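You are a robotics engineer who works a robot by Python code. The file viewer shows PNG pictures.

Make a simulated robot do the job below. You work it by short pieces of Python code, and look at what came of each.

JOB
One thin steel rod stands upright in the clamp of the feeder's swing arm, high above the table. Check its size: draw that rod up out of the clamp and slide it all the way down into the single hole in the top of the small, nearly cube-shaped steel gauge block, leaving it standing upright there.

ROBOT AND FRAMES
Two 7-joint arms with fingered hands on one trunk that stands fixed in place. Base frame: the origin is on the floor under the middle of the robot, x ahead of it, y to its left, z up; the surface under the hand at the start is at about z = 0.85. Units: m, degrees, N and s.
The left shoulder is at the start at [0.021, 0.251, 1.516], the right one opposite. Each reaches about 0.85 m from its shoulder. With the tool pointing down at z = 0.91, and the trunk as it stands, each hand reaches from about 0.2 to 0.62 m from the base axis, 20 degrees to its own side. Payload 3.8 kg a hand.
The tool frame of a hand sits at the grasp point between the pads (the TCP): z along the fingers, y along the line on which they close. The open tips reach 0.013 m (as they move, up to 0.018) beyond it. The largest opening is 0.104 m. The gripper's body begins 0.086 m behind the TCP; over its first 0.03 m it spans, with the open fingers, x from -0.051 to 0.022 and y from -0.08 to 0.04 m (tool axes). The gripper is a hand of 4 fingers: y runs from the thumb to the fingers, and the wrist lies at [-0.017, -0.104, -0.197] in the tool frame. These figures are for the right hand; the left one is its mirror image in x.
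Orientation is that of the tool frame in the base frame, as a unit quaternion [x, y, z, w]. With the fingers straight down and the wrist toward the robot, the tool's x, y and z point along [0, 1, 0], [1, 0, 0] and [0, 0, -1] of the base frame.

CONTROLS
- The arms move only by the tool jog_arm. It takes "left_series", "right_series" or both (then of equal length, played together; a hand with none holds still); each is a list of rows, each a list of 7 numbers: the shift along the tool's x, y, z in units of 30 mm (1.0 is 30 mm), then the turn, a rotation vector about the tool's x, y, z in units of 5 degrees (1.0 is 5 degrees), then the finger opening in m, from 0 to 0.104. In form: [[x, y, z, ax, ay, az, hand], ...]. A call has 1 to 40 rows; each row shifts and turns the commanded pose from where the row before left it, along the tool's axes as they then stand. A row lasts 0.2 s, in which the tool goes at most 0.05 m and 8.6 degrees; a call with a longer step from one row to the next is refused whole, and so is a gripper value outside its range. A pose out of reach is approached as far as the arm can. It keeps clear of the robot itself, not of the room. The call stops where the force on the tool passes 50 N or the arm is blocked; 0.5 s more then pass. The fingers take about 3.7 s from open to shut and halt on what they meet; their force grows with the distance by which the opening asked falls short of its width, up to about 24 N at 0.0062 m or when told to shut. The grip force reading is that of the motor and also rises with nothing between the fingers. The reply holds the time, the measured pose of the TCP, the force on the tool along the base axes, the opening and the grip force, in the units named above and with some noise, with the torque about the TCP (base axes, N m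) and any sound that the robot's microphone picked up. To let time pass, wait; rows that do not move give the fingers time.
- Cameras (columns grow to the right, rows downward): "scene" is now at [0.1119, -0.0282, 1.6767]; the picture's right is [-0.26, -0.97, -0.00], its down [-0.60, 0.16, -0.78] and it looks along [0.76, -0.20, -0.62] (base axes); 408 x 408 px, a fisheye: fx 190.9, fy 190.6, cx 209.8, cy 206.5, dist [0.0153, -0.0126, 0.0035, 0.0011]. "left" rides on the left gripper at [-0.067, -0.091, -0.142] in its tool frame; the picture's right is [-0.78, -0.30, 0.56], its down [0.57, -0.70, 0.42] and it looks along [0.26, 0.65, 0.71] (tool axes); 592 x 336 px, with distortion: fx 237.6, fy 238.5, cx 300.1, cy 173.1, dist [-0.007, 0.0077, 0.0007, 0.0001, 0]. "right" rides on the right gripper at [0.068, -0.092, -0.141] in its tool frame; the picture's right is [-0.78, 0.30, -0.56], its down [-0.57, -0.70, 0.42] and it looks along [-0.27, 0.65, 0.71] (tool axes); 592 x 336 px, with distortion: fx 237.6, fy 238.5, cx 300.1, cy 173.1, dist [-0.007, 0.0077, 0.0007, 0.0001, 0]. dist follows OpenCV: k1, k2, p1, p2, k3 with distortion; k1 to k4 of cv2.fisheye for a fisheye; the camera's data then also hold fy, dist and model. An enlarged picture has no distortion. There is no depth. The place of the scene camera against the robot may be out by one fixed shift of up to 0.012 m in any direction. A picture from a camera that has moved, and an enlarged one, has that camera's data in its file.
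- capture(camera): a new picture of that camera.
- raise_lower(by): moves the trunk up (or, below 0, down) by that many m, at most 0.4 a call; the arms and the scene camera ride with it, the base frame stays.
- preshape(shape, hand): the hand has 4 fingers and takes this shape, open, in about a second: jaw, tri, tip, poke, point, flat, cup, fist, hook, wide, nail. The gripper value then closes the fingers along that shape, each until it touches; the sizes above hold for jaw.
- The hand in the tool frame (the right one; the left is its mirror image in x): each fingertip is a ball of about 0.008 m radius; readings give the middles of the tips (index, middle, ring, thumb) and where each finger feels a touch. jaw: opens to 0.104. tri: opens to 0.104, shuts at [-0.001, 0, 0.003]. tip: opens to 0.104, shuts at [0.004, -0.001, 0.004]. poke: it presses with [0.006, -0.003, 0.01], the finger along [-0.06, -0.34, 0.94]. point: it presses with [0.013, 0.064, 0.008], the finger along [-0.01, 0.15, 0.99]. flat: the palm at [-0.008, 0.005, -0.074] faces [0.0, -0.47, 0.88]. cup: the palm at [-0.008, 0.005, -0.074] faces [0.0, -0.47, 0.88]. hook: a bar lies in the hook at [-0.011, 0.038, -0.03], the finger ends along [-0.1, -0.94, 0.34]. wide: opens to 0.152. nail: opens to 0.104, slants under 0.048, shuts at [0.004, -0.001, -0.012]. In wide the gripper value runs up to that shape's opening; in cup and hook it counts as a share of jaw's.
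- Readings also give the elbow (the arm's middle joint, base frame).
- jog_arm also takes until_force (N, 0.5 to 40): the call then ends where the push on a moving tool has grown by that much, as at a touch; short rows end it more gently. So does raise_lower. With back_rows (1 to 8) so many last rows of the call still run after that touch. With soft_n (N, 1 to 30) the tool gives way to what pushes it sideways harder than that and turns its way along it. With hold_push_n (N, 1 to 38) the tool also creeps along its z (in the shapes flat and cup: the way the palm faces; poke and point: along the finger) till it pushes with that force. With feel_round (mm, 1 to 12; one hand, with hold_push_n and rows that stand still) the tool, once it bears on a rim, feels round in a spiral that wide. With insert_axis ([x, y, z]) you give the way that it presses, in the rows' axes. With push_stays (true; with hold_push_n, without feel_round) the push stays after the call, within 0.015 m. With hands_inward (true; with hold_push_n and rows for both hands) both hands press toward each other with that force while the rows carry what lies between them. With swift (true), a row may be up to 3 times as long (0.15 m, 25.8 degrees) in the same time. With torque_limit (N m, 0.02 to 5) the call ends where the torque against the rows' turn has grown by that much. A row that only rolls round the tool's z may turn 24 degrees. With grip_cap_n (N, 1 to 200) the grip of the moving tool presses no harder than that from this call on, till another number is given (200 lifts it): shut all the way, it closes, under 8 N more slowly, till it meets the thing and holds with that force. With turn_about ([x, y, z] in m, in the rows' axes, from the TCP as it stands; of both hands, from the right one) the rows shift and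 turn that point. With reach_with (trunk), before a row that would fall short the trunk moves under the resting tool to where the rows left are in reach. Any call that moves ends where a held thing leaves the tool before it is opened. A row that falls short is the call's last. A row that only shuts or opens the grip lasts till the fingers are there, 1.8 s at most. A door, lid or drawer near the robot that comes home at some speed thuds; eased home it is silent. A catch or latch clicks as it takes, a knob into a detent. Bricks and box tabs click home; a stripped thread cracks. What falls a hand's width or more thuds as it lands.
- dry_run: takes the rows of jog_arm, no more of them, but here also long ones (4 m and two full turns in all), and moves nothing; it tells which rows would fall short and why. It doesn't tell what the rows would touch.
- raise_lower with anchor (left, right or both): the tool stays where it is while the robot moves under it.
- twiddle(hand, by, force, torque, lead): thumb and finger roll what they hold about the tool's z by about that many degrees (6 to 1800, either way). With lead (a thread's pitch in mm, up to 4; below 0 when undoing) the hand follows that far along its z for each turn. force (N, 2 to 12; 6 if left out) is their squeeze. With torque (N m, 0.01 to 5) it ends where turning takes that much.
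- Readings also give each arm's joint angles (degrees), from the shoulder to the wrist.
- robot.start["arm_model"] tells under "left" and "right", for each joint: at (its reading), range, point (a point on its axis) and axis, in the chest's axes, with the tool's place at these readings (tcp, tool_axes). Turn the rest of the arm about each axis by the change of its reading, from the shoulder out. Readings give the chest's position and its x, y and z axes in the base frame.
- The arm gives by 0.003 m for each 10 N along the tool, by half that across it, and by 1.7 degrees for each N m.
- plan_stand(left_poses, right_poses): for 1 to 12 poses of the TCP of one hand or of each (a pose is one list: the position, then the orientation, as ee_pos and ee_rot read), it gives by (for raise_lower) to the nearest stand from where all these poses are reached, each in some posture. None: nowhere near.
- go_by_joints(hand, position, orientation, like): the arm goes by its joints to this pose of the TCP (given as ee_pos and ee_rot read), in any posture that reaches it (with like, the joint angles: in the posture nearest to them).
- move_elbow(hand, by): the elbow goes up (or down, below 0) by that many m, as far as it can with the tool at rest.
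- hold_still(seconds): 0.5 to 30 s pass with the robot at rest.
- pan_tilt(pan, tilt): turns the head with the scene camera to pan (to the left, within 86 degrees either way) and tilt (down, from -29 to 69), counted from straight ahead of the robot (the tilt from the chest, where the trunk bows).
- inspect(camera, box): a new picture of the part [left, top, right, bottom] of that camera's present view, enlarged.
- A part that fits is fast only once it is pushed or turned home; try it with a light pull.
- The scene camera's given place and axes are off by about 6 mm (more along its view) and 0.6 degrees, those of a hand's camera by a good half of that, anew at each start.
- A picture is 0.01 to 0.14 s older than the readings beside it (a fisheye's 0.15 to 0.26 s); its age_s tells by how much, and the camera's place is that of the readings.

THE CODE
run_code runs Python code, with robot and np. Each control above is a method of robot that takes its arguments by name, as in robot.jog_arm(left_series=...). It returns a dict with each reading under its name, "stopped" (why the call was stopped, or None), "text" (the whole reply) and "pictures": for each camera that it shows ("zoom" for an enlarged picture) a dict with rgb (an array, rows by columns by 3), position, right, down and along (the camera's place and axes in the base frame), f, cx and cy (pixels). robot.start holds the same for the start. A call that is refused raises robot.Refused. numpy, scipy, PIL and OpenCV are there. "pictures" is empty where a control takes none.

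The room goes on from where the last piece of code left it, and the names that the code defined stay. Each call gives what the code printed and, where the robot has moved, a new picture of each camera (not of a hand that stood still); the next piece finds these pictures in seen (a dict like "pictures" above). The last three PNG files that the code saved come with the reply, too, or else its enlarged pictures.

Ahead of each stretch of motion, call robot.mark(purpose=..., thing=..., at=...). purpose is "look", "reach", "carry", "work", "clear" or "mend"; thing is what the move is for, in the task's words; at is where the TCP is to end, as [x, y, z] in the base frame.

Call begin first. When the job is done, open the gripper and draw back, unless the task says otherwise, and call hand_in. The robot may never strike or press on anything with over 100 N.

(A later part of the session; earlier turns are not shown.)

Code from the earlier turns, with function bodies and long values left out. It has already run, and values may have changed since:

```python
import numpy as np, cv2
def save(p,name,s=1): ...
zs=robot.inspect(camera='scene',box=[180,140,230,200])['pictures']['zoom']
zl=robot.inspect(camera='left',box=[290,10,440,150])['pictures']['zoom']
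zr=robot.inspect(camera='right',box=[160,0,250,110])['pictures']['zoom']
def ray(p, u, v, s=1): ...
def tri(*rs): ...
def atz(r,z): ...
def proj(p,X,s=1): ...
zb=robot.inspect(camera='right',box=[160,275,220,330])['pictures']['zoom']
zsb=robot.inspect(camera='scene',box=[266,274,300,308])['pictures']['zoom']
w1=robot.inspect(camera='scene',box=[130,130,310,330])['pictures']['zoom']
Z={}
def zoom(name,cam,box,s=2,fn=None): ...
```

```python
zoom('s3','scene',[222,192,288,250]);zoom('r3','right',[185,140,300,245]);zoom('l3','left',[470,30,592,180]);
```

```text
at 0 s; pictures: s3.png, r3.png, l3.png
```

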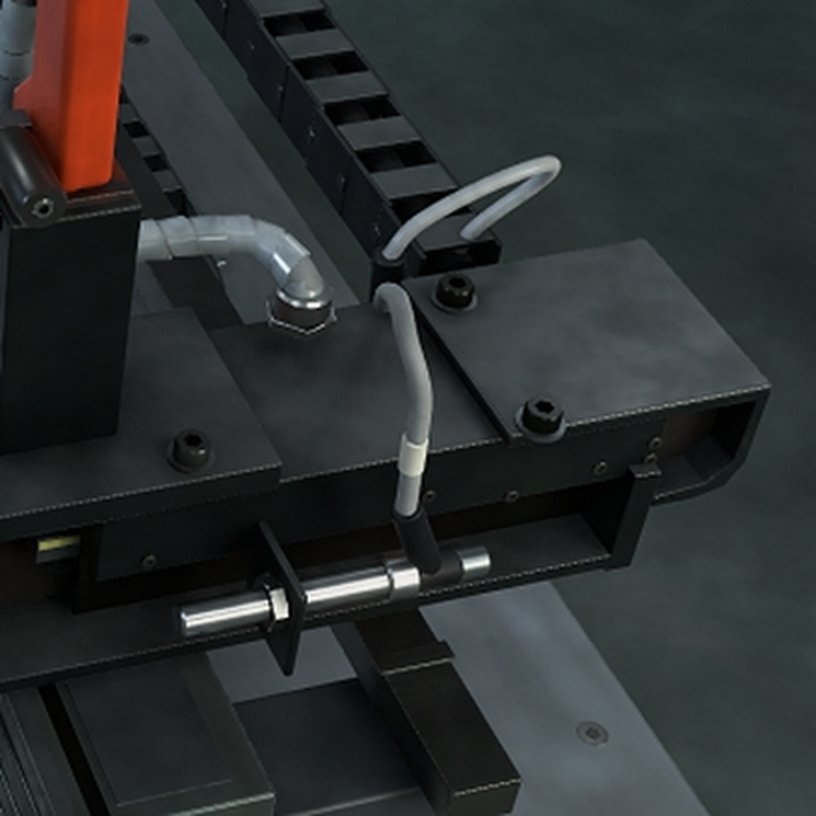

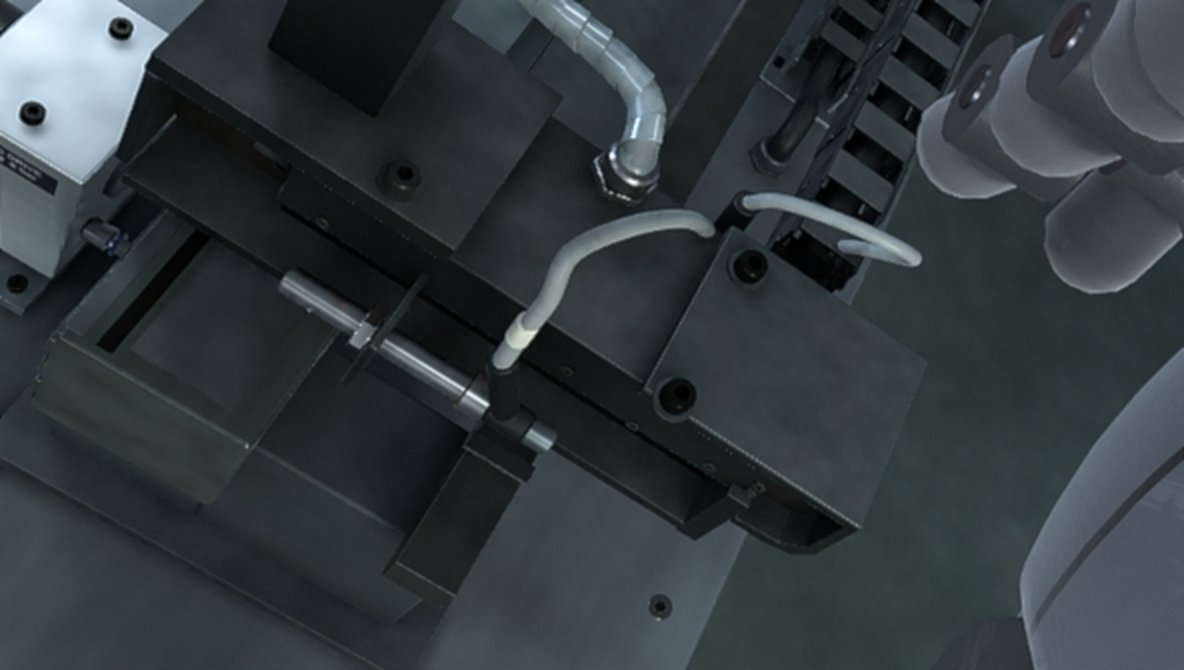

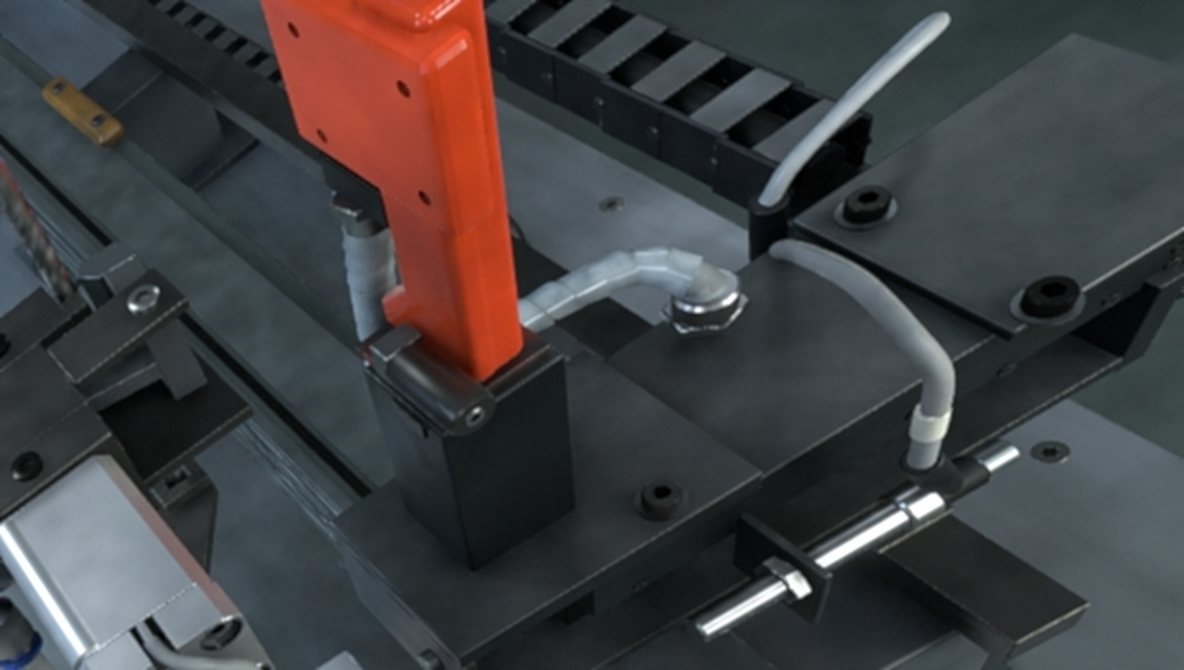

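```python
from scipy.spatial.transform import Rotation as R
from scipy.optimize import least_squares
for n,p,c in [('zs',zs,'scene'),('zl',zl,'left'),('zr',zr,'right'),('zb',zb,'right'),('zsb',zsb,'scene')]:
    p['cam']=c;Z[n]=p
OBS={
'top':[('zs',314,86),('zl',367,103)],
'silver':[('zs',407,536),('zl',630,414),('zr',572,332)],
'sc1':[('zs',225,509),('zl',470,463),('zr',490,194)],
'sc2':[('zs',162,516),('zl',427,498),('zr',437,151)],
'sc3':[('zs',203,617),('zl',503,593),('zr',320,215)],
'hole':[('zb',622,315),('zsb',368,282)],
'b1':[('zb',580,117),('zsb',204,204)],'b2':[('zb',818,233),('zsb',402,148)],'b3':[('zb',667,521),('zsb',538,367)],'b4':[('zb',411,405),('zsb',333,428)],
'bb4':[('zb',352,413),('zsb',262,551)],
't1':[('zb',803,672),('zsb',684,471)],
'd1':[('s1',386,181),('r1',774,183),('l1',388,165)],
'd2':[('s1',433,338),('r1',642,310),('l1',503,306)],
'd3':[('s1',380,646),('r1',473,480),('l1',541,499)],
'd4':[('s1',537,609),('r1',619,567),('l1',671,427)],
'd5':[('s1',149,675),('r1',275,337),('l1',355,581)],
'dc':[('s1',332,411),('r1',499,283),('l1',438,403)],
'c1':[('s2',586,134),('r2',490,391),('l2',585,125)],
'c2':[('s2',577,540),('l2',767,540)],
'k1':[('s3',190,441),('r3',405,174),('l3',661,493)],
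'k2':[('s3',456,285),('r3',751,264),('l3',868,197)],
'k3':[('s3',543,409),('r3',679,396),('l3',1054,290)],
't2':[('s3',592,734),('r3',660,606),('l3',1050,452)],
't3':[('s3',138,39),('l3',611,204)],
'kc':[('s3',643,239),('r3',927,359),('l3',1074,33)],
'y1':[('zs',404,470),('zr',1066,487),('zl',537,191)],
'o1':[('zs',655,365),('zl',789,128)],'o2':[('zs',715,444),('zl',907,190)],'o3':[('zs',647,498),('zl',819,241)],'o4':[('zs',704,578),('zl',929,307)],
}
CAMS=['scene','left','right']
def camR(p):
    M=np.stack([p['right'],p['down'],p['along']],1);U,_,Vt=np.linalg.svd(M);return U@Vt
def corr(p,cal):
    c=cal[p['cam']];M=camR(p);q=dict(p)
    q['position']=np.array(p['position'])+M@c[:3]
    M2=M@R.from_rotvec(c[3:6]).as_matrix()
    q['right'],q['down'],q['along']=M2.T
    return q
def BA(OBS,extra=None,sig=0.0008):
    names=list(OBS);X0=[tri(*[ray(Z[o[0]],o[1],o[2],2) for o in OBS[n]])[0] for n in names]
    loc={n:[(Z[o[0]],camR(Z[o[0]]),np.linalg.solve(np.stack([Z[o[0]][k] for k in('right','down','along')],1),ray(Z[o[0]],o[1],o[2],2)[1])) for o in OBS[n]] for n in names}
    def un(x):
        return {c:x[6*i:6*i+6] for i,c in enumerate(CAMS)},{n:x[18+3*i:21+3*i] for i,n in enumerate(names)}
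    def f(x):
        cal,P=un(x);r=[]
        Rc={c:R.from_rotvec(cal[c][3:]).as_matrix() for c in CAMS}
        for n in names:
            for p,M,d in loc[n]:
                c=cal[p['cam']];v=Rc[p['cam']].T@(M.T@(P[n]-p['position'])-c[:3]);v/=np.linalg.norm(v)
                r+=list((v-d/np.linalg.norm(d))/sig)
        r+=list(cal['scene'][:3]/np.array([.008,.008,.011]))+list(cal['scene'][3:]/np.radians(.6))
        for c in('left','right'): r+=list(cal[c][:3]/np.array([.0035,.0035,.005]))+list(cal[c][3:]/np.radians(.35))
        if extra: r+=list(extra(cal,P))
        return np.array(r)
    s=least_squares(f,np.r_[np.zeros(18),np.ravel(X0)],x_scale=0.01)
    cal,P=un(s.x);C=np.linalg.inv(s.jac.T@s.jac);sc,sP=un(np.sqrt(np.diag(C)))
    return cal,P,sP,s
def ex(cal,P):
    return [(P['t1'][2]-.85)/.005,(P['t1'][2]-P['t2'][2])/.0005,(P['t3'][2]-P['t2'][2])/.0005,(P['bb4'][2]-P['t1'][2])/.001,(P['c1'][2]-P['c2'][2])/.0005,(P['d3'][2]-P['d4'][2])/.0005,(P['d1'][2]-P['d2'][2])/.0005,(P['k2'][2]-P['k3'][2])/.0005]
for e in (None,ex):
    cal,P,sP,s=BA(OBS,e)
    print('cost',s.cost)
    for c in CAMS: print(c,cal[c][:3]*1000,np.degrees(cal[c][3:]))
    for n in P: print(n,P[n],sP[n])
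cz=lambda n:corr(Z[n],cal)
print('entry',tri(ray(cz('zs'),327,506,2),ray(cz('zl'),546,410,2),ray(cz('zr'),582,270,2)))
```

```text
cost 314.5989175952877
scene [ 16.2668   4.0902 -22.3977] [-0.356  -0.566  -0.2256]
left [1.3903 3.2221 1.0449] [-0.2339  0.0058  0.3104]
right [ 1.3562 -5.3348  3.7163] [0.0176 0.6717 0.213 ]
top [ 0.6671 -0.1461  1.4663] [0.0092 0.0031 0.0054]
silver [ 0.6637 -0.1648  1.3404] [0.0076 0.0031 0.0069]
sc1 [ 0.6921 -0.1194  1.3397] [0.0082 0.0034 0.0069]
sc2 [ 0.6918 -0.1017  1.3399] [0.0082 0.0036 0.007 ]
sc3 [ 0.636  -0.104   1.3406] [0.0071 0.0035 0.0069]
hole [ 0.3701 -0.4512  0.9153] [0.0044 0.0063 0.0153]
b1 [ 0.3996 -0.4222  0.9138] [0.0046 0.0058 0.0153]
b2 [ 0.4    -0.4814  0.9134] [0.0046 0.0068 0.0154]
b3 [ 0.3409 -0.4812  0.9137] [0.0043 0.0068 0.0153]
b4 [ 0.3405 -0.4221  0.9153] [0.0042 0.0058 0.0152]
bb4 [ 0.3407 -0.4225  0.8436] [0.0044 0.006  0.0168]
t1 [ 0.3312 -0.5433  0.8412] [0.0045 0.0081 0.017 ]
d1 [ 0.6975 -0.1476  0.9595] [0.009  0.004  0.0148]
d2 [ 0.6355 -0.1479  0.9605] [0.0078 0.0039 0.0146]
d3 [ 0.6115 -0.123   0.8467] [0.0077 0.0044 0.0172]
d4 [ 0.6114 -0.173   0.8466] [0.0077 0.0041 0.0172]
d5 [ 0.6177 -0.0525  0.8492] [0.0078 0.0051 0.0172]
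dc [ 0.6213 -0.1142  0.9556] [0.0076 0.0042 0.0147]
c1 [0.6557 0.164  0.8527] [0.0087 0.0088 0.0174]
c2 [0.4894 0.1635 0.8504] [0.0058 0.0086 0.0171]
k1 [ 0.6134 -0.2949  1.1236] [0.0071 0.0038 0.0111]
k2 [ 0.6781 -0.4354  1.1162] [0.0084 0.0059 0.0115]
k3 [ 0.6029 -0.4342  1.1155] [0.007  0.0058 0.0114]
t2 [ 0.6481 -0.548   0.827 ] [0.0087 0.0086 0.0182]
t3 [ 0.5997 -0.2644  1.3217] [0.0067 0.0033 0.0073]
kc [ 0.6972 -0.5346  1.1049] [0.009  0.0078 0.0119]
y1 [ 1.2771 -0.3015  1.0134] [0.023  0.0056 0.0156]
o1 [ 0.6792 -0.2383  1.3741] [0.0084 0.0033 0.0067]
o2 [ 0.6312 -0.2391  1.3744] [0.0073 0.0031 0.0065]
o3 [ 0.6832 -0.2393  1.3302] [0.0084 0.0033 0.0074]
o4 [ 0.6329 -0.2394  1.3329] [0.0073 0.0032 0.0072]
cost 8711.422292319754
scene [ -2.2823 -49.9395   4.2938] [-6.7513  1.7983 -0.3537]
left [15.491   8.0952 -6.8957] [-3.0082  0.8973  0.1096]
right [ -2.4138 -12.1568  -4.885 ] [-3.0449 -0.5506 -0.9329]
top [ 0.6586 -0.1512  1.4444] [0.0063 0.003  0.004 ]
silver [ 0.6315 -0.1668  1.3339] [0.0039 0.0029 0.0034]
sc1 [ 0.6577 -0.1233  1.3319] [0.0041 0.003  0.0034]
sc2 [ 0.6565 -0.1066  1.3328] [0.0041 0.003  0.0035]
sc3 [ 0.6012 -0.1093  1.3391] [0.0038 0.0029 0.0034]
hole [ 0.3241 -0.4541  0.9127] [0.0041 0.0045 0.0056]
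b1 [ 0.3538 -0.4249  0.9098] [0.0041 0.0043 0.0056]
b2 [ 0.354  -0.4862  0.905 ] [0.0041 0.0047 0.0057]
b3 [ 0.2945 -0.4844  0.9121] [0.0041 0.0046 0.0056]
b4 [ 0.2948 -0.4237  0.9176] [0.004  0.0043 0.0055]
bb4 [ 0.2893 -0.4254  0.8432] [0.0042 0.0044 0.0049]
t1 [ 0.2776 -0.5464  0.8438] [0.0043 0.005  0.0048]
d1 [ 0.6517 -0.1522  0.9465] [0.0046 0.0038 0.0051]
d2 [ 0.5929 -0.1525  0.9467] [0.0043 0.0037 0.0051]
d3 [ 0.5639 -0.1281  0.8284] [0.0046 0.004  0.0059]
d4 [ 0.564  -0.1782  0.8283] [0.0046 0.0041 0.0059]
d5 [ 0.567  -0.0588  0.8399] [0.0046 0.004  0.0062]
dc [ 0.5754 -0.1196  0.9503] [0.0043 0.0037 0.0053]
c1 [0.5926 0.1434 0.8717] [0.0048 0.0045 0.0062]
c2 [0.437  0.1472 0.872 ] [0.0043 0.0044 0.0062]
k1 [ 0.5789 -0.2961  1.1158] [0.0039 0.0035 0.0041]
k2 [ 0.6488 -0.4395  1.0943] [0.0044 0.0041 0.004 ]
k3 [ 0.5753 -0.4399  1.0947] [0.004 0.004 0.004]
t2 [ 0.5865 -0.5378  0.8441] [0.0048 0.0051 0.0049]
t3 [ 0.954  -0.5098  0.8468] [0.0072 0.0055 0.0049]
kc [ 0.6775 -0.5491  1.0662] [0.0048 0.0048 0.0046]
y1 [ 1.2693 -0.3109  0.9287] [0.0112 0.0055 0.0077]
o1 [ 0.6597 -0.2414  1.356 ] [0.0062 0.0036 0.005 ]
o2 [ 0.5911 -0.232   1.3797] [0.0044 0.0032 0.004 ]
o3 [ 0.6621 -0.2428  1.3115] [0.0054 0.0035 0.0047]
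o4 [ 0.5964 -0.2352  1.3353] [0.0042 0.0031 0.004 ]
entry (array([ 0.663 , -0.1519,  1.3255]), [0.0014, 0.0013, 0.0017])
at 0 s; pictures: none, as the robot has not moved
```

```python
def report(OBS,cal,P,sP=None,only=None):
    for c in CAMS: print(c,cal[c][:3]*1000,np.degrees(cal[c][3:]))
    for n in (only or OBS):
        print(n,P[n],[ (o[0],np.round((proj(corr(Z[o[0]],cal),P[n],2)[0]-o[1:3]),1).tolist()) for o in OBS[n]])
O2={k:v for k,v in OBS.items() if k not in('t3','y1')}
cal,P,sP,s=BA(O2);print(s.cost);report(O2,cal,P)
def ex(cal,P):
    return [(P['t1'][2]-.85)/.005,(P['t1'][2]-P['t2'][2])/.0005,(P['bb4'][2]-P['t1'][2])/.001,(P['c1'][2]-P['c2'][2])/.0005,(P['d3'][2]-P['d4'][2])/.0005,(P['d1'][2]-P['d2'][2])/.0005,(P['k2'][2]-P['k3'][2])/.0005]
cal,P,sP,s=BA(O2,ex);print(s.cost);report(O2,cal,P)
print('entry',tri(ray(cz('zs'),327,506,2),ray(cz('zl'),546,410,2),ray(cz('zr'),582,270,2)))
print({n:Z[n]['f'] for n in Z})
```

```text
16.34023610099274
scene [  9.7851   6.8501 -13.6788] [ 0.0535  0.0385 -0.2755]
left [ 0.3592  3.6089 -2.754 ] [-0.256   0.2718  0.244 ]
right [ 2.3408 -4.4226  6.3992] [0.2549 0.3098 0.3049]
top [ 0.6856 -0.1497  1.4583] [('zs', [1.0, 0.5]), ('zl', [-0.3, 0.0])]
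silver [ 0.6592 -0.1654  1.3442] [('zs', [0.9, -0.9]), ('zl', [-0.4, 0.2]), ('zr', [-0.1, 0.6])]
sc1 [ 0.6871 -0.1205  1.3435] [('zs', [-0.2, -1.2]), ('zl', [0.2, 0.6]), ('zr', [0.7, -0.1])]
sc2 [ 0.6869 -0.103   1.3436] [('zs', [-0.4, -0.2]), ('zl', [0.1, 0.0]), ('zr', [0.1, -0.1])]
sc3 [ 0.6322 -0.105   1.3438] [('zs', [0.5, 0.8]), ('zl', [-0.2, -0.4]), ('zr', [-0.7, 0.2])]
hole [ 0.3696 -0.444   0.9335] [('zb', [-0.0, -0.4]), ('zsb', [0.4, 0.3])]
b1 [ 0.3981 -0.4156  0.9329] [('zb', [-0.0, 0.2]), ('zsb', [-0.2, -0.2])]
b2 [ 0.3985 -0.473   0.9328] [('zb', [-0.0, -0.0]), ('zsb', [0.0, 0.0])]
b3 [ 0.3414 -0.4734  0.9312] [('zb', [-0.0, -1.0]), ('zsb', [1.2, 0.7])]
b4 [ 0.341  -0.4159  0.9326] [('zb', [0.0, -0.2]), ('zsb', [0.2, 0.1])]
bb4 [ 0.3408 -0.4155  0.8655] [('zb', [0.0, -0.2]), ('zsb', [0.2, 0.2])]
t1 [ 0.3317 -0.5328  0.8632] [('zb', [0.1, 1.9]), ('zsb', [-2.2, -1.3])]
d1 [ 0.6834 -0.1491  0.9836] [('s1', [-0.1, -0.9]), ('r1', [0.5, 0.5]), ('l1', [-0.2, 0.5])]
d2 [ 0.624  -0.1493  0.9838] [('s1', [0.0, -1.0]), ('r1', [-0.4, 1.0]), ('l1', [-0.5, -0.0])]
d3 [ 0.5992 -0.1256  0.8778] [('s1', [-0.2, 0.0]), ('r1', [0.4, -0.2]), ('l1', [0.2, 0.2])]
d4 [ 0.5992 -0.1737  0.8775] [('s1', [0.2, 1.3]), ('r1', [-0.4, -0.9]), ('l1', [0.4, -0.5])]
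d5 [ 0.6048 -0.0579  0.881 ] [('s1', [-0.1, 0.4]), ('r1', [0.2, -0.5]), ('l1', [0.3, 0.0])]
dc [ 0.6102 -0.1168  0.9792] [('s1', [-1.3, -0.0]), ('r1', [-1.2, 0.5]), ('l1', [0.6, -0.9])]
c1 [0.6393 0.1481 0.8886] [('s2', [0.2, 0.1]), ('r2', [0.4, -0.2]), ('l2', [-0.1, 0.2])]
c2 [0.4812 0.1484 0.8856] [('s2', [0.3, 0.1]), ('l2', [-0.2, 0.0])]
k1 [ 0.605  -0.2923  1.1375] [('s3', [1.1, 1.1]), ('r3', [-0.8, -0.2]), ('l3', [-0.3, -0.8])]
k2 [ 0.6661 -0.428   1.1331] [('s3', [-0.4, -0.8]), ('r3', [1.5, -0.8]), ('l3', [0.5, 1.9])]
k3 [ 0.5935 -0.4271  1.1318] [('s3', [0.9, 0.9]), ('r3', [1.0, -1.4]), ('l3', [0.5, 1.1])]
t2 [ 0.6326 -0.5327  0.863 ] [('s3', [-0.3, 0.2]), ('r3', [-0.3, 0.2]), ('l3', [0.1, -0.5])]
kc [ 0.6829 -0.5226  1.1244] [('s3', [0.2, -1.3]), ('r3', [-1.0, 1.3]), ('l3', [-1.1, -0.8])]
o1 [ 0.6755 -0.2386  1.3772] [('zs', [-0.8, 0.3]), ('zl', [0.2, -0.2])]
o2 [ 0.6268 -0.2389  1.3784] [('zs', [-0.6, 0.3]), ('zl', [0.2, -0.2])]
o3 [ 0.6778 -0.2391  1.335 ] [('zs', [-0.8, 0.2]), ('zl', [0.2, -0.2])]
o4 [ 0.6275 -0.2389  1.3382] [('zs', [-0.4, 0.1]), ('zl', [0.1, -0.1])]
17.470751232409647
scene [  8.2887   8.7002 -16.5107] [ 0.0194  0.0395 -0.2772]
left [-0.3295  3.8729 -0.8227] [-0.2625  0.2719  0.2414]
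right [ 3.2488 -3.4383  6.8556] [0.2219 0.323  0.2859]
top [ 0.6912 -0.149   1.4551] [('zs', [0.9, 0.5]), ('zl', [-0.3, 0.0])]
silver [ 0.6643 -0.165   1.3393] [('zs', [1.0, -0.9]), ('zl', [-0.4, 0.2]), ('zr', [-0.1, 0.6])]
sc1 [ 0.6927 -0.1194  1.3386] [('zs', [-0.2, -1.2]), ('zl', [0.2, 0.6]), ('zr', [0.8, -0.1])]
sc2 [ 0.6925 -0.1016  1.3387] [('zs', [-0.4, -0.1]), ('zl', [0.2, 0.1]), ('zr', [0.1, -0.2])]
sc3 [ 0.637  -0.1037  1.3389] [('zs', [0.5, 0.9]), ('zl', [-0.2, -0.4]), ('zr', [-0.7, 0.1])]
hole [ 0.3705 -0.4478  0.9222] [('zb', [-0.0, -0.3]), ('zsb', [0.4, 0.2])]
b1 [ 0.3995 -0.419   0.9216] [('zb', [-0.0, 0.3]), ('zsb', [-0.3, -0.2])]
b2 [ 0.3998 -0.4773  0.9215] [('zb', [-0.0, -0.0]), ('zsb', [0.0, 0.0])]
b3 [ 0.3418 -0.4777  0.9199] [('zb', [-0.0, -1.0]), ('zsb', [1.1, 0.7])]
b4 [ 0.3414 -0.4193  0.9214] [('zb', [0.0, -0.1]), ('zsb', [0.1, 0.1])]
bb4 [ 0.3415 -0.4194  0.8514] [('zb', [1.3, -0.5]), ('zsb', [-0.5, 1.5])]
t1 [ 0.3319 -0.5379  0.8512] [('zb', [-0.1, 1.9]), ('zsb', [-2.0, -1.6])]
d1 [ 0.689  -0.1485  0.973 ] [('s1', [-0.0, -1.0]), ('r1', [0.4, 0.4]), ('l1', [-0.2, 0.5])]
d2 [ 0.6289 -0.1487  0.973 ] [('s1', [0.0, -0.8]), ('r1', [-0.4, 1.1]), ('l1', [-0.5, -0.1])]
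d3 [ 0.6037 -0.1246  0.8653] [('s1', [-0.3, 0.3]), ('r1', [0.4, -0.2]), ('l1', [0.2, 0.1])]
d4 [ 0.6036 -0.1735  0.8653] [('s1', [0.2, 1.2]), ('r1', [-0.6, -1.0]), ('l1', [0.5, -0.6])]
d5 [ 0.6094 -0.0559  0.8686] [('s1', [-0.1, 0.5]), ('r1', [0.1, -0.6]), ('l1', [0.3, -0.1])]
dc [ 0.6147 -0.1157  0.9685] [('s1', [-1.3, 0.0]), ('r1', [-1.3, 0.5]), ('l1', [0.6, -1.0])]
c1 [0.6449 0.1537 0.8751] [('s2', [-0.2, 0.9]), ('r2', [0.8, 0.1]), ('l2', [-0.2, -0.2])]
c2 [0.4833 0.1531 0.8751] [('s2', [0.7, -0.9]), ('l2', [-0.2, 0.7])]
k1 [ 0.6094 -0.2938  1.1294] [('s3', [1.1, 1.0]), ('r3', [-0.9, -0.1]), ('l3', [-0.4, -0.8])]
k2 [ 0.6718 -0.4318  1.1243] [('s3', [-0.4, -0.5]), ('r3', [1.7, -0.5]), ('l3', [0.0, 2.1])]
k3 [ 0.5975 -0.4303  1.1242] [('s3', [1.0, 0.4]), ('r3', [0.7, -1.5]), ('l3', [0.9, 1.0])]
t2 [ 0.6372 -0.5376  0.8511] [('s3', [-0.2, -0.3]), ('r3', [-0.5, 0.1]), ('l3', [0.5, -0.5])]
kc [ 0.6886 -0.5276  1.116 ] [('s3', [0.3, -1.4]), ('r3', [-1.1, 1.4]), ('l3', [-1.2, -0.7])]
o1 [ 0.6809 -0.2393  1.3728] [('zs', [-0.7, 0.3]), ('zl', [0.2, -0.2])]
o2 [ 0.6314 -0.2395  1.374 ] [('zs', [-0.6, 0.2]), ('zl', [0.2, -0.2])]
o3 [ 0.6833 -0.2398  1.3299] [('zs', [-0.8, 0.2]), ('zl', [0.2, -0.2])]
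o4 [ 0.6322 -0.2395  1.3332] [('zs', [-0.3, 0.1]), ('zl', [0.1, -0.1])]
entry (array([ 0.6972, -0.149 ,  1.3331]), [0.0005, 0.0005, 0.001])
{'s1': 1522.0, 'r1': 1136.2, 'l1': 937.2, 's2': 1079.5, 'r2': 994.7, 'l2': 886.1, 's3': 1083.3, 'r3': 759.6, 'l3': 531.3, 'zs': 1229.9, 'zl': 567.8, 'zr': 725.1, 'zb': 1449.1, 'zsb': 1522.0}
at 0 s; pictures: none, as the robot has not moved
```

```python
def vert_hit(r,xy):
    o,d=r;t=((np.array(xy)-o[:2])@d[:2])/(d[:2]@d[:2]);return o+t*d
print('foot',vert_hit(ray(cz('zr'),493,548,2),(0.697,-0.149)),'top',vert_hit(ray(cz('zs'),314,86,2),(0.697,-0.149)),vert_hit(ray(cz('zl'),367,103,2),(0.697,-0.149)))
print('orange',tri(ray(cz('zs'),645,300,2),ray(cz('zl'),752,70,2),ray(cz('zr'),890,353,2)),tri(ray(cz('zs'),795,385,2),ray(cz('zl'),982,75,2),ray(cz('zr'),858,482,2)))
# hole outline
for n in('zb','zsb'):
    g=Z[n]['rgb'].astype(float).mean(2);u,v=proj(cz(n),P['hole'])[0];u,v=int(u),int(v)
    sub=cv2.resize(g[v-20:v+20,u-20:u+20],None,fx=8,fy=8,interpolation=cv2.INTER_CUBIC)
    th=(np.median(sub)+np.percentile(sub,5))/2
    c=max(cv2.findContours((sub<th).astype(np.uint8),cv2.RETR_EXTERNAL,cv2.CHAIN_APPROX_NONE)[0],key=len)[:,0]
    pts=np.array([atz(ray(cz(n),(a+.5)/8-.5+u-20,(b+.5)/8-.5+v-20),0.921)[:2] for a,b in c])
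    print(n,cv2.fitEllipse((pts*1000).astype(np.float32)))
zoom('s4','scene',[10,60,190,310],2.5);zoom('s5','scene',[274,283,294,303],2.5);zoom('l5','left',[335,75,385,115],2);
```

```text
foot [ 0.6974 -0.1501  1.2059] top [ 0.6968 -0.1499  1.4531] [ 0.6969 -0.1498  1.4522]
orange (array([ 0.6962, -0.241 ,  1.3846]), [0.0003, 0.0002, 0.0002]) (array([ 0.6317, -0.2609,  1.3881]), [0.0003, 0.0002, 0.0001])
zb ((370.53912353515625, -448.1154479980469), (7.569316387176514, 7.618525505065918), 53.370975494384766)
zsb ((370.88055419921875, -448.52972412109375), (7.554652214050293, 7.737987995147705), 12.201375961303711)
at 0 s; pictures: s4.png, s5.png, l5.png
```

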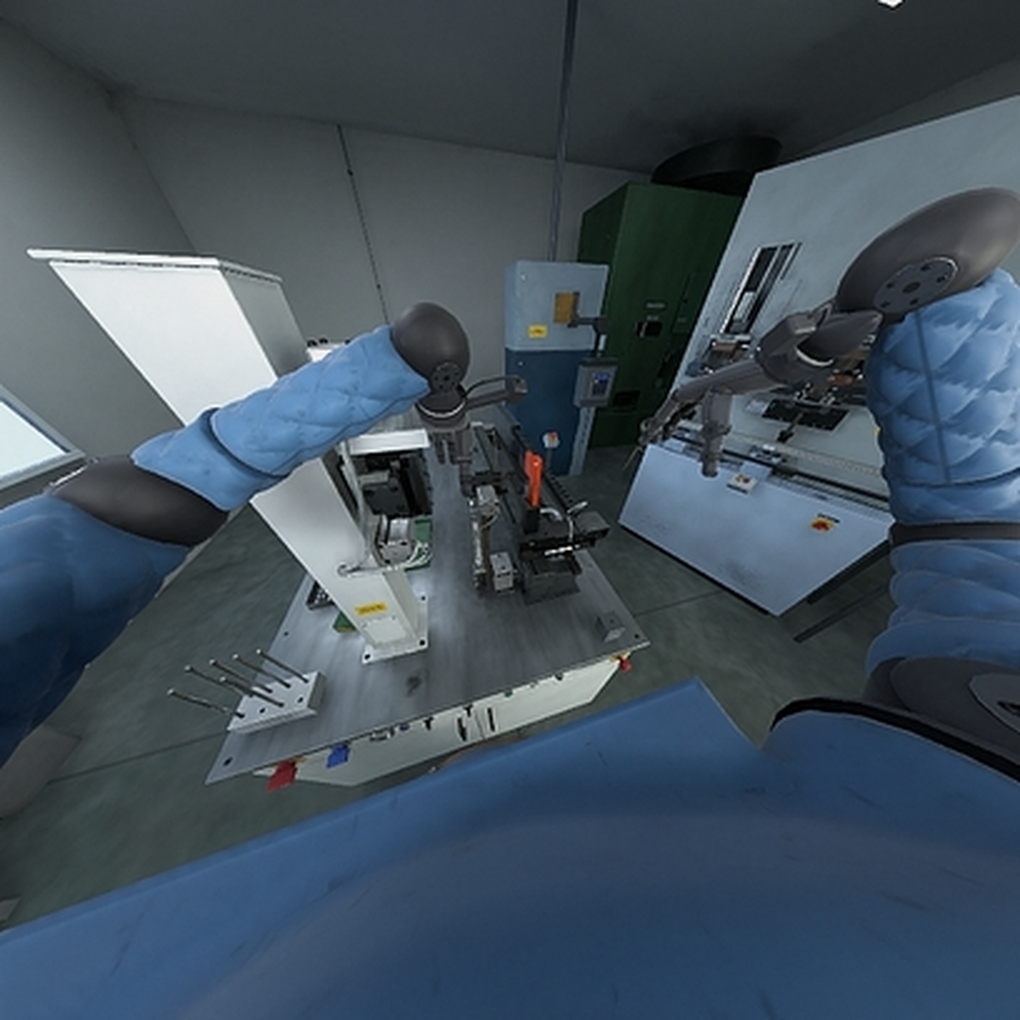

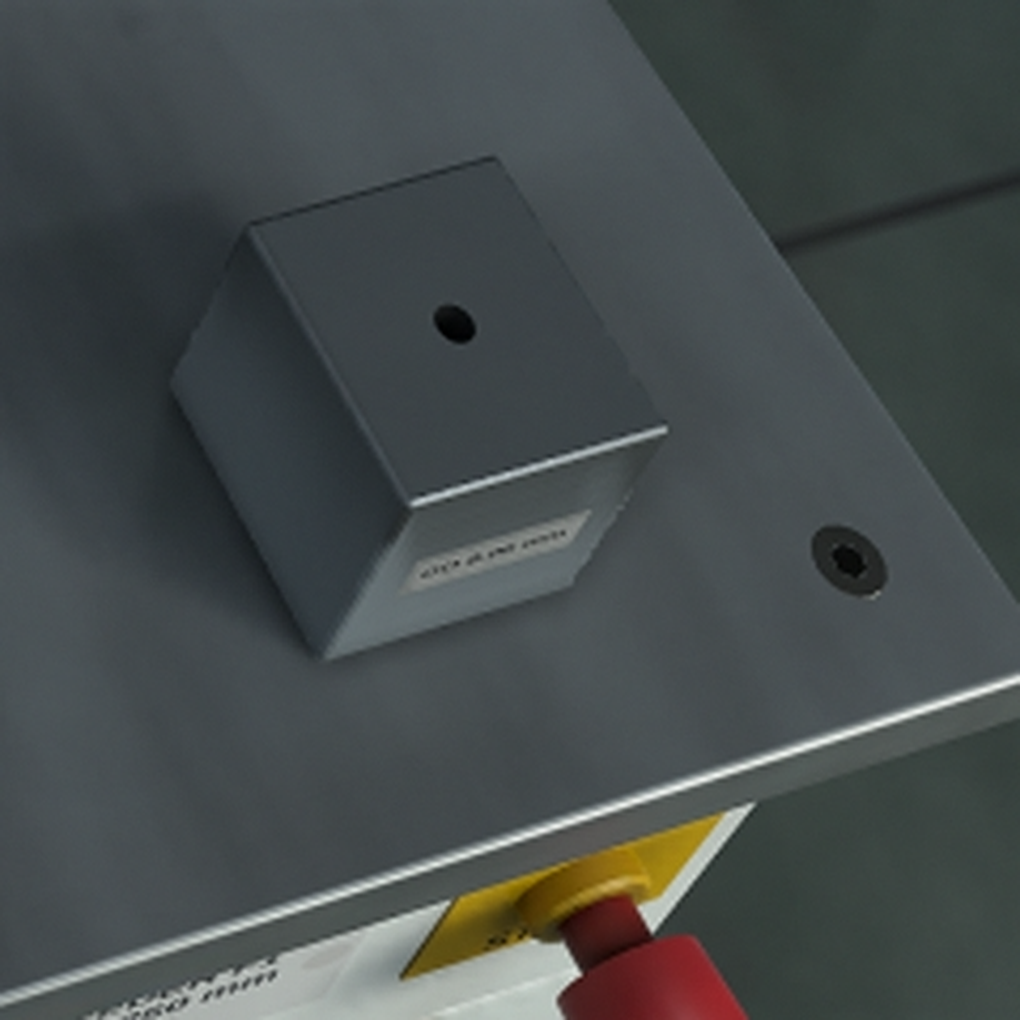

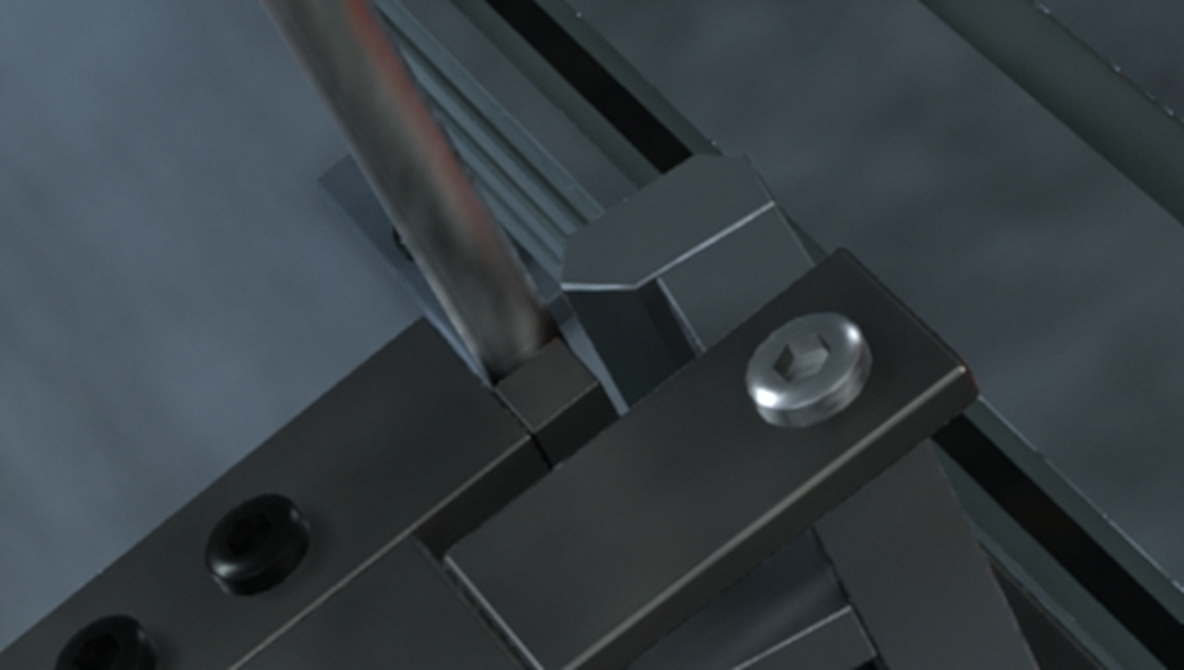

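```python
from scipy.spatial.transform import Slerp
last=robot.start
def pose(h,r=None):
    r=r or last; return np.array(r[h+'_ee_pos']),R.from_quat(r[h+'_ee_rot'])
def rows_from(p0,R0,poses,grips):
    out=[];p,Rr=np.array(p0),R0
    if np.isscalar(grips): grips=[grips]*len(poses)
    for (q,Q),g in zip(poses,grips):
        out.append(list(Rr.inv().apply(q-p)/0.03)+list(np.degrees((Rr.inv()*Q).as_rotvec())/5)+[float(g)]);p,Rr=q,Q
    return [[float(a) for a in r] for r in out]
def ease(n):
    t=np.arange(1,n+1)/n; return 0.5-0.5*np.cos(np.pi*t)
def bez(pts,s):
    pts=[np.array(p,float) for p in pts]
    while len(pts)>1: pts=[a*(1-s)+b*s for a,b in zip(pts,pts[1:])]
    return pts[0]
def path(pts,R0,R1,n):
    sl=Slerp([0,1],R.concatenate([R0,R1]));return [(bez(pts,s),sl(min(1,s))) for s in ease(n)]
def side(th,phi=0):
    t=np.radians(th);z=np.array([np.cos(t),np.sin(t),0]);x=np.array([0,0,1.])
    return R.from_matrix(np.stack([x,np.cross(z,x),z],1))*R.from_euler('y',-phi,degrees=True)
RD=R.from_matrix(np.array([[0,1,0],[1,0,0],[0,0,-1.]]).T)
def downp(head,pitch): return R.from_euler('z',head,degrees=True)*R.from_euler('y',-pitch,degrees=True)*RD
def camat(h,p,Rr):
    p0,R0=pose(h,robot.start);c=dict(robot.start['pictures'][h]);T=Rr*R0.inv()
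    c['position']=p+T.apply(c['position']-p0)
    for k in('right','down','along'):c[k]=T.apply(c[k])
    return c
pl,Rl=pose('left');pr,Rr=pose('right')
PL=np.array([0.41,-0.06,1.15])
for hd,pt in[(-70,25),(-70,35),(-60,35),(-65,40)]:
    c=camat('left',PL,downp(hd,pt));print(hd,pt,c['position'],proj(c,[[.37,-.448,.92],[.37,-.448,1.18]]).round(), 'wrist',PL+downp(hd,pt).apply([.017,-.104,-.197]))
RL=downp(-70,35)
lp=path([pl,[0.40,-0.05,1.44],[0.40,-0.06,1.3],PL],Rl,RL,18)
lrows=rows_from(pl,Rl,lp,0.104)
print(np.abs(np.array(lrows)).max(0))
print(robot.dry_run(left_series=lrows)['text'])
rod=np.array([0.697,-0.1495,1.42])
for th in(15,20,25,30):
    Rg=side(th);g=rod-Rg.apply([0,0,0.003])
    ps=[list(g)+list(Rg.as_quat()),list(g+[0,0,.16])+list(Rg.as_quat()),[.37,-.448,1.15]+list(Rg.as_quat()),[.37,-.448,1.06]+list(Rg.as_quat())]
    print(th,robot.plan_stand(right_poses=[[float(a) for a in p] for p in ps])['text'])
```

```text
-70 25 [0.2996 0.0501 1.241 ] [[419. 144.]
 [356.  40.]] wrist [0.3653 0.1126 1.2846]
-70 35 [0.2949 0.0629 1.2151] [[441. 171.]
 [374.  69.]] wrist [0.3582 0.132  1.2517]
-60 35 [0.2754 0.0411 1.2151] [[478. 159.]
 [407.  44.]] wrist [0.3256 0.1201 1.2517]
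-65 40 [0.2825 0.057  1.2014] [[471. 179.]
 [398.  70.]] wrist [0.3382 0.1342 1.2341]
[0.1022 0.4232 0.9967 0.5312 0.3715 1.1769 0.104 ]
every row is in reach
left fingertips at the last pose, as now bent (base frame): [[0.414, -0.109, 1.182], [0.436, -0.102, 1.182], [0.458, -0.092, 1.185], [0.392, -0.012, 1.115]]
15 by: -0.1
20 by: -0.1
25 by: -0.1
30 by: -0.1
at 0 s; pictures: scene
```

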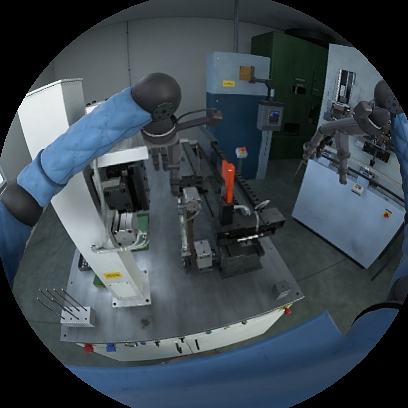

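```python
AM=robot.start['arm_model']
def fk(h,q,r=None):
    r=r or last;m=AM[h];Rt=np.eye(3);t=np.zeros(3);pts=[]
    for a,p,ax,qq in zip(m['at'],m['point'],m['axis'],q):
        p=np.array(p);pts.append(Rt@p+t);Q=R.from_rotvec(np.array(ax)*np.radians(qq-a)).as_matrix()
        t=Rt@(p-Q@p)+t;Rt=Rt@Q
    C=np.array(r['chest axes']).T;c=np.array(r['chest position'])
    return C@(Rt@np.array(m['tcp'])+t)+c,R.from_matrix(C@Rt@np.array(m['tool_axes']).T),[C@p+c for p in pts]
def ik(h,p,Rq,q0):
    lo,hi=np.array(AM[h]['range']).T
    def f(q):
        a,b,_=fk(h,q);return np.r_[(a-p)*1000,np.degrees((b*Rq.inv()).as_rotvec())*3,(q-q0)*0.01]
    s=least_squares(f,np.clip(q0,lo+1,hi-1),bounds=(lo,hi));return s.x,np.linalg.norm(s.fun[:6])
q0=np.array(last['right_joint angles'])
for th in(15,25,35):
    Rg=side(th);g=rod
    ps=path([pr,g-Rg.apply([0,0,.09])+[0,0,.03]],Rr,Rg,8)+[(g,Rg),(g+[0,0,.16],Rg)]
    print('TH',th,robot.dry_run(right_series=rows_from(pr,Rr,ps,.06))['text'])
    q=q0
    for a,b in ps:
        q,e=ik('right',a,b,q)
    print(q.round(),round(e,1),fk('right',q)[2][3])
for th in(-30,-15,0,15,30,45):
    Rg=side(th)
    print(th,[robot.plan_stand(right_poses=[[float(a) for a in [.37,-.448,z]+list(Rg.as_quat())]])['text'] for z in(1.17,1.12,1.07)])
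    qq=q
    for a,b in path([g+[0,0,.16],[.4,-.4,1.55],[.37,-.448,1.07]],side(25),Rg,10): qq,e=ik('right',a,b,qq)
    print(qq.round(),round(e,1),fk('right',qq)[2][3],fk('right',qq)[2][5])
```

```text
TH 15 right hand would fall short: row 10 (row 10: the arm would meet the other arm; short by 0.05 m and 0.0 degrees; the last pose is in reach with the trunk moved by -0.05 m; with reach_with the robot looks for a place from which the rows are in reach)
right fingertips at the last pose, as now bent (base frame): [[0.713, -0.204, 1.594], [0.715, -0.205, 1.571], [0.711, -0.205, 1.547], [0.681, -0.09, 1.582]]
[ 59.   4. -32.  89. -33. -75. 134.] 0.0 [ 0.3107 -0.2546  1.3718]
TH 25 every row is in reach
right fingertips at the last pose, as now bent (base frame): [[0.723, -0.2, 1.594], [0.724, -0.201, 1.571], [0.72, -0.201, 1.547], [0.671, -0.093, 1.582]]
[ 54.   2. -22.  93. -25. -65. 121.] 0.0 [ 0.2983 -0.2494  1.3491]
TH 35 every row is in reach
right fingertips at the last pose, as now bent (base frame): [[0.732, -0.194, 1.594], [0.733, -0.195, 1.571], [0.729, -0.196, 1.547], [0.662, -0.098, 1.582]]
[ 51.  -0. -12.  95. -12. -58. 106.] 0.0 [ 0.2908 -0.2412  1.3376]
-30 ['by: 0.0', 'by: 0.0', 'by: -0.1']
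[-13. -15.  18.  98. -90. -46. 172.] 50.3 [-0.0221 -0.1756  1.2041] [ 0.2512 -0.2687  1.1263]
-15 ['by: 0.0', 'by: 0.0', 'by: 0.0']
[-15. -20.  30. 101. -90. -17. 172.] 45.4 [-0.0351 -0.1564  1.2114] [ 0.207  -0.3074  1.1218]
0 ['by: 0.0', 'by: 0.0', 'by: 0.0']
[ -9. -19.  46.  85. -26.  26. 107.] 0.0 [-0.0097 -0.1631  1.2059] [ 0.1735 -0.3435  1.0532]
15 ['by: 0.0', 'by: 0.0', 'by: -0.1']
[-21.   1.  26.  83.  -5.  26. 105.] 0.0 [-0.069  -0.2682  1.2057] [ 0.1531 -0.398   1.0532]
30 ['by: 0.0', 'by: 0.0', 'by: -0.1']
[-25.  22.   9.  77.  13.  34. 104.] 0.0 [-0.0766 -0.3771  1.2348] [ 0.1476 -0.4558  1.0532]
45 ['by: 0.0', 'by: -0.1', 'by: -0.1']
[-20.  40.  -9.  67.  21.  46. 109.] 0.0 [-0.0385 -0.4536  1.2714] [ 0.1572 -0.5131  1.0532]
at 0 s; pictures: scene
```

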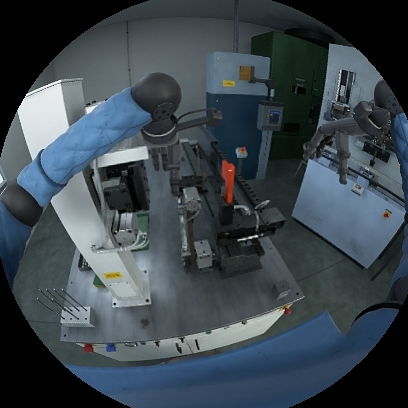

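```python
Rg=side(25);g=rod
for th in(-15,0,10,20,30,45):
    ps=path([pr,g-Rg.apply([0,0,.09])+[0,0,.03]],Rr,Rg,6)+[(g,Rg),(g+[0,0,.16],Rg)]
    ps+=path([g+[0,0,.16],[.6,-.17,1.65],[.37,-.448,1.55],[.37,-.448,1.16]],Rg,side(th),12)
    ps+=[(np.array([.37,-.448,z]),side(th)) for z in(1.13,1.1,1.07,1.05)]
    ps+=[(np.array([.37,-.448,1.09])-side(th).apply([0,0,.06]),side(th))]
    print('TH',th,robot.dry_run(right_series=rows_from(pr,Rr,ps,.06))['text'].split('\n')[0])
```

```text
TH -15 right hand would fall short: row 12, 13, 14, 15, 16, 17, 19, 20, 21, 22, 23, 24, 25 (row 12: the arm would meet the other arm; short by 0.053 m and 4.0 degrees; another posture of the arm reaches the last pose; with reach_with the robot looks for a place from which the rows are in reach)
TH 0 right hand would fall short: row 15, 16, 17, 18, 19, 20, 21, 22, 23, 24, 25 (row 15: joint 4 at its end (1 is at the shoulder); short by 0.07 m and 3.0 degrees; another posture of the arm reaches the last pose; with reach_with the robot looks for a place from which the rows are in reach)
TH 10 right hand would fall short: row 15, 16, 17, 18, 19, 20 (row 15: joint 4 at its end (1 is at the shoulder); short by 0.077 m and 2.0 degrees; another posture of the arm reaches the last pose; with reach_with the robot looks for a place from which the rows are in reach)
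TH 20 right hand would fall short: row 15, 16, 17, 18 (row 15: joint 4 at its end (1 is at the shoulder); short by 0.077 m and 0.0 degrees; another posture of the arm reaches the last pose; with reach_with the robot looks for a place from which the rows are in reach)
TH 30 right hand would fall short: row 15, 16, 17 (row 15: joint 4 at its end (1 is at the shoulder); short by 0.068 m and 0.0 degrees; another posture of the arm reaches the last pose; with reach_with the robot looks for a place from which the rows are in reach)
TH 45 every row is in reach
at 0 s; pictures: scene
```

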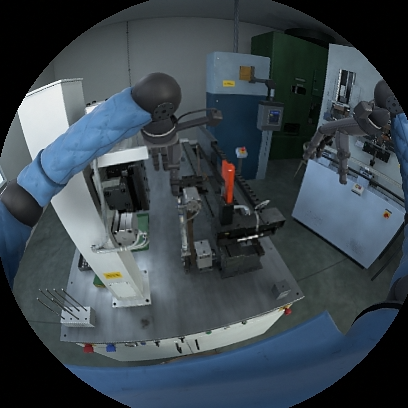

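```python
RL=downp(-72,33);PL=np.array([0.41,-0.06,1.15])
lp=path([pl,[0.40,-0.05,1.44],[0.40,-0.06,1.3],PL],Rl,RL,16)
lrows=rows_from(pl,Rl,lp,0.104)
box=np.array([[x,y,z] for x in(-.025,.051) for y in(-.069,.075) for z in(-.05,.012)])
for a,b in lp[::2]:
    w=a+b.apply(box);print(w[:,0].max().round(3),w[:,2].min().round(3))
d=robot.dry_run(left_series=lrows)['text'];print(d)
if d.startswith('every'):
    robot.mark(purpose='look',thing='gauge block (left hand out of the right arm\'s way, its camera toward the hole)',at=[float(a) for a in PL])
    last=robot.jog_arm(left_series=lrows);print(last['text'])
```

```text
0.561 1.446
0.548 1.436
0.528 1.407
0.51 1.353
0.498 1.28
0.49 1.203
0.484 1.141
0.48 1.107
every row is in reach
left fingertips at the last pose, as now bent (base frame): [[0.412, -0.11, 1.18], [0.435, -0.104, 1.18], [0.457, -0.094, 1.183], [0.393, -0.01, 1.117]]
time_s: 4.3
left_ee_pos: [0.4099, -0.0555, 1.1503]
left_ee_rot: [0.947, 0.152, 0.043, 0.278]
left_contact_force: [-0.2, -0.3, 0.0]
left_moment: [-0.03, 0.04, 0.03]
left_gripper_width: 0.1039
left_grasp_force: 0.0
left_shape: jaw
left_fingertips: [[-0.0125, 0.0592, 0.0027], [0.0107, 0.0606, 0.0032], [0.0346, 0.06, -0.0007], [-0.0002, -0.06, 0.0013]]
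left_joint angles: [58.5, 32.4, -96.9, 100.7, 15.8, -4.3, 43.3]
left_elbow: [0.2666, 0.3991, 1.3655]
right_ee_pos: [0.3663, -0.3775, 1.5174]
right_ee_rot: [0.707, 0.707, -0.001, -0.003]
right_contact_force: [-0.4, -0.2, 0.0]
right_moment: [0.02, -0.01, 0.0]
right_gripper_width: 0.1037
right_grasp_force: 0.1
right_shape: jaw
right_fingertips: [[0.012, 0.0592, 0.0028], [-0.0111, 0.0599, 0.0037], [-0.0356, 0.0591, -0.0003], [-0.0001, -0.06, 0.0012]]
right_joint angles: [65.4, 71.3, -16.0, 124.6, 83.7, -110.2, 40.7]
right_elbow: [0.1296, -0.5517, 1.4962]
left joints allow a turn about the tool's z of: [270.0, -110.0]
trunk travel left (down, up): [-0.666, 0.09]
chest position: [0.0037, -0.0014, 1.516]
chest axes: [[1.0, 0.0, -0.004], [0.0, 1.0, 0.0009], [0.004, -0.0009, 1.0]]
head pan, tilt: [-14.9, 38.4]
at 4 s; pictures: scene, left
```

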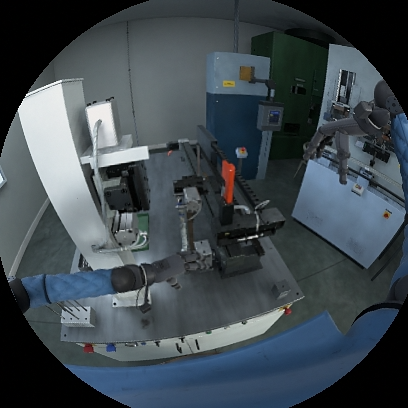

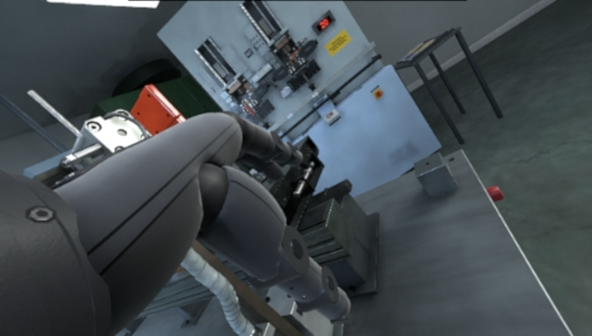

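```python
for frac in(0,.5,1):
    p,Q=pl.copy(),Rl
    for r in lrows:
        w=np.radians(np.array(r[3:6])*5);p=p+(Q*R.from_rotvec(w*frac)).apply(np.array(r[:3])*.03);Q=Q*R.from_rotvec(w)
    print(frac,p,np.degrees((pose('left')[1]*Q.inv()).as_rotvec()))
c=robot.capture(camera='left');print(c.keys(),c['text'])
print(seen['left']['position'],camat('left',*pose('left'))['position'])
zoom('l6','left',[405,140,475,205]);zoom('l7','left',[15,70,175,160]);zoom('l8','left',[20,80,90,140]);
```

```text
0 [ 0.41 -0.06  1.15] [0.2382 0.263  0.1851]
0.5 [ 0.4153 -0.0611  1.1489] [0.2382 0.263  0.1851]
1 [ 0.4206 -0.0626  1.1479] [0.2382 0.263  0.1851]
dict_keys(['stopped', 'text', 'taken', 'pictures']) taken
[0.2985 0.0677 1.2203] [0.2999 0.0685 1.2218]
at 4 s; pictures: l6.png, l7.png, l8.png
```

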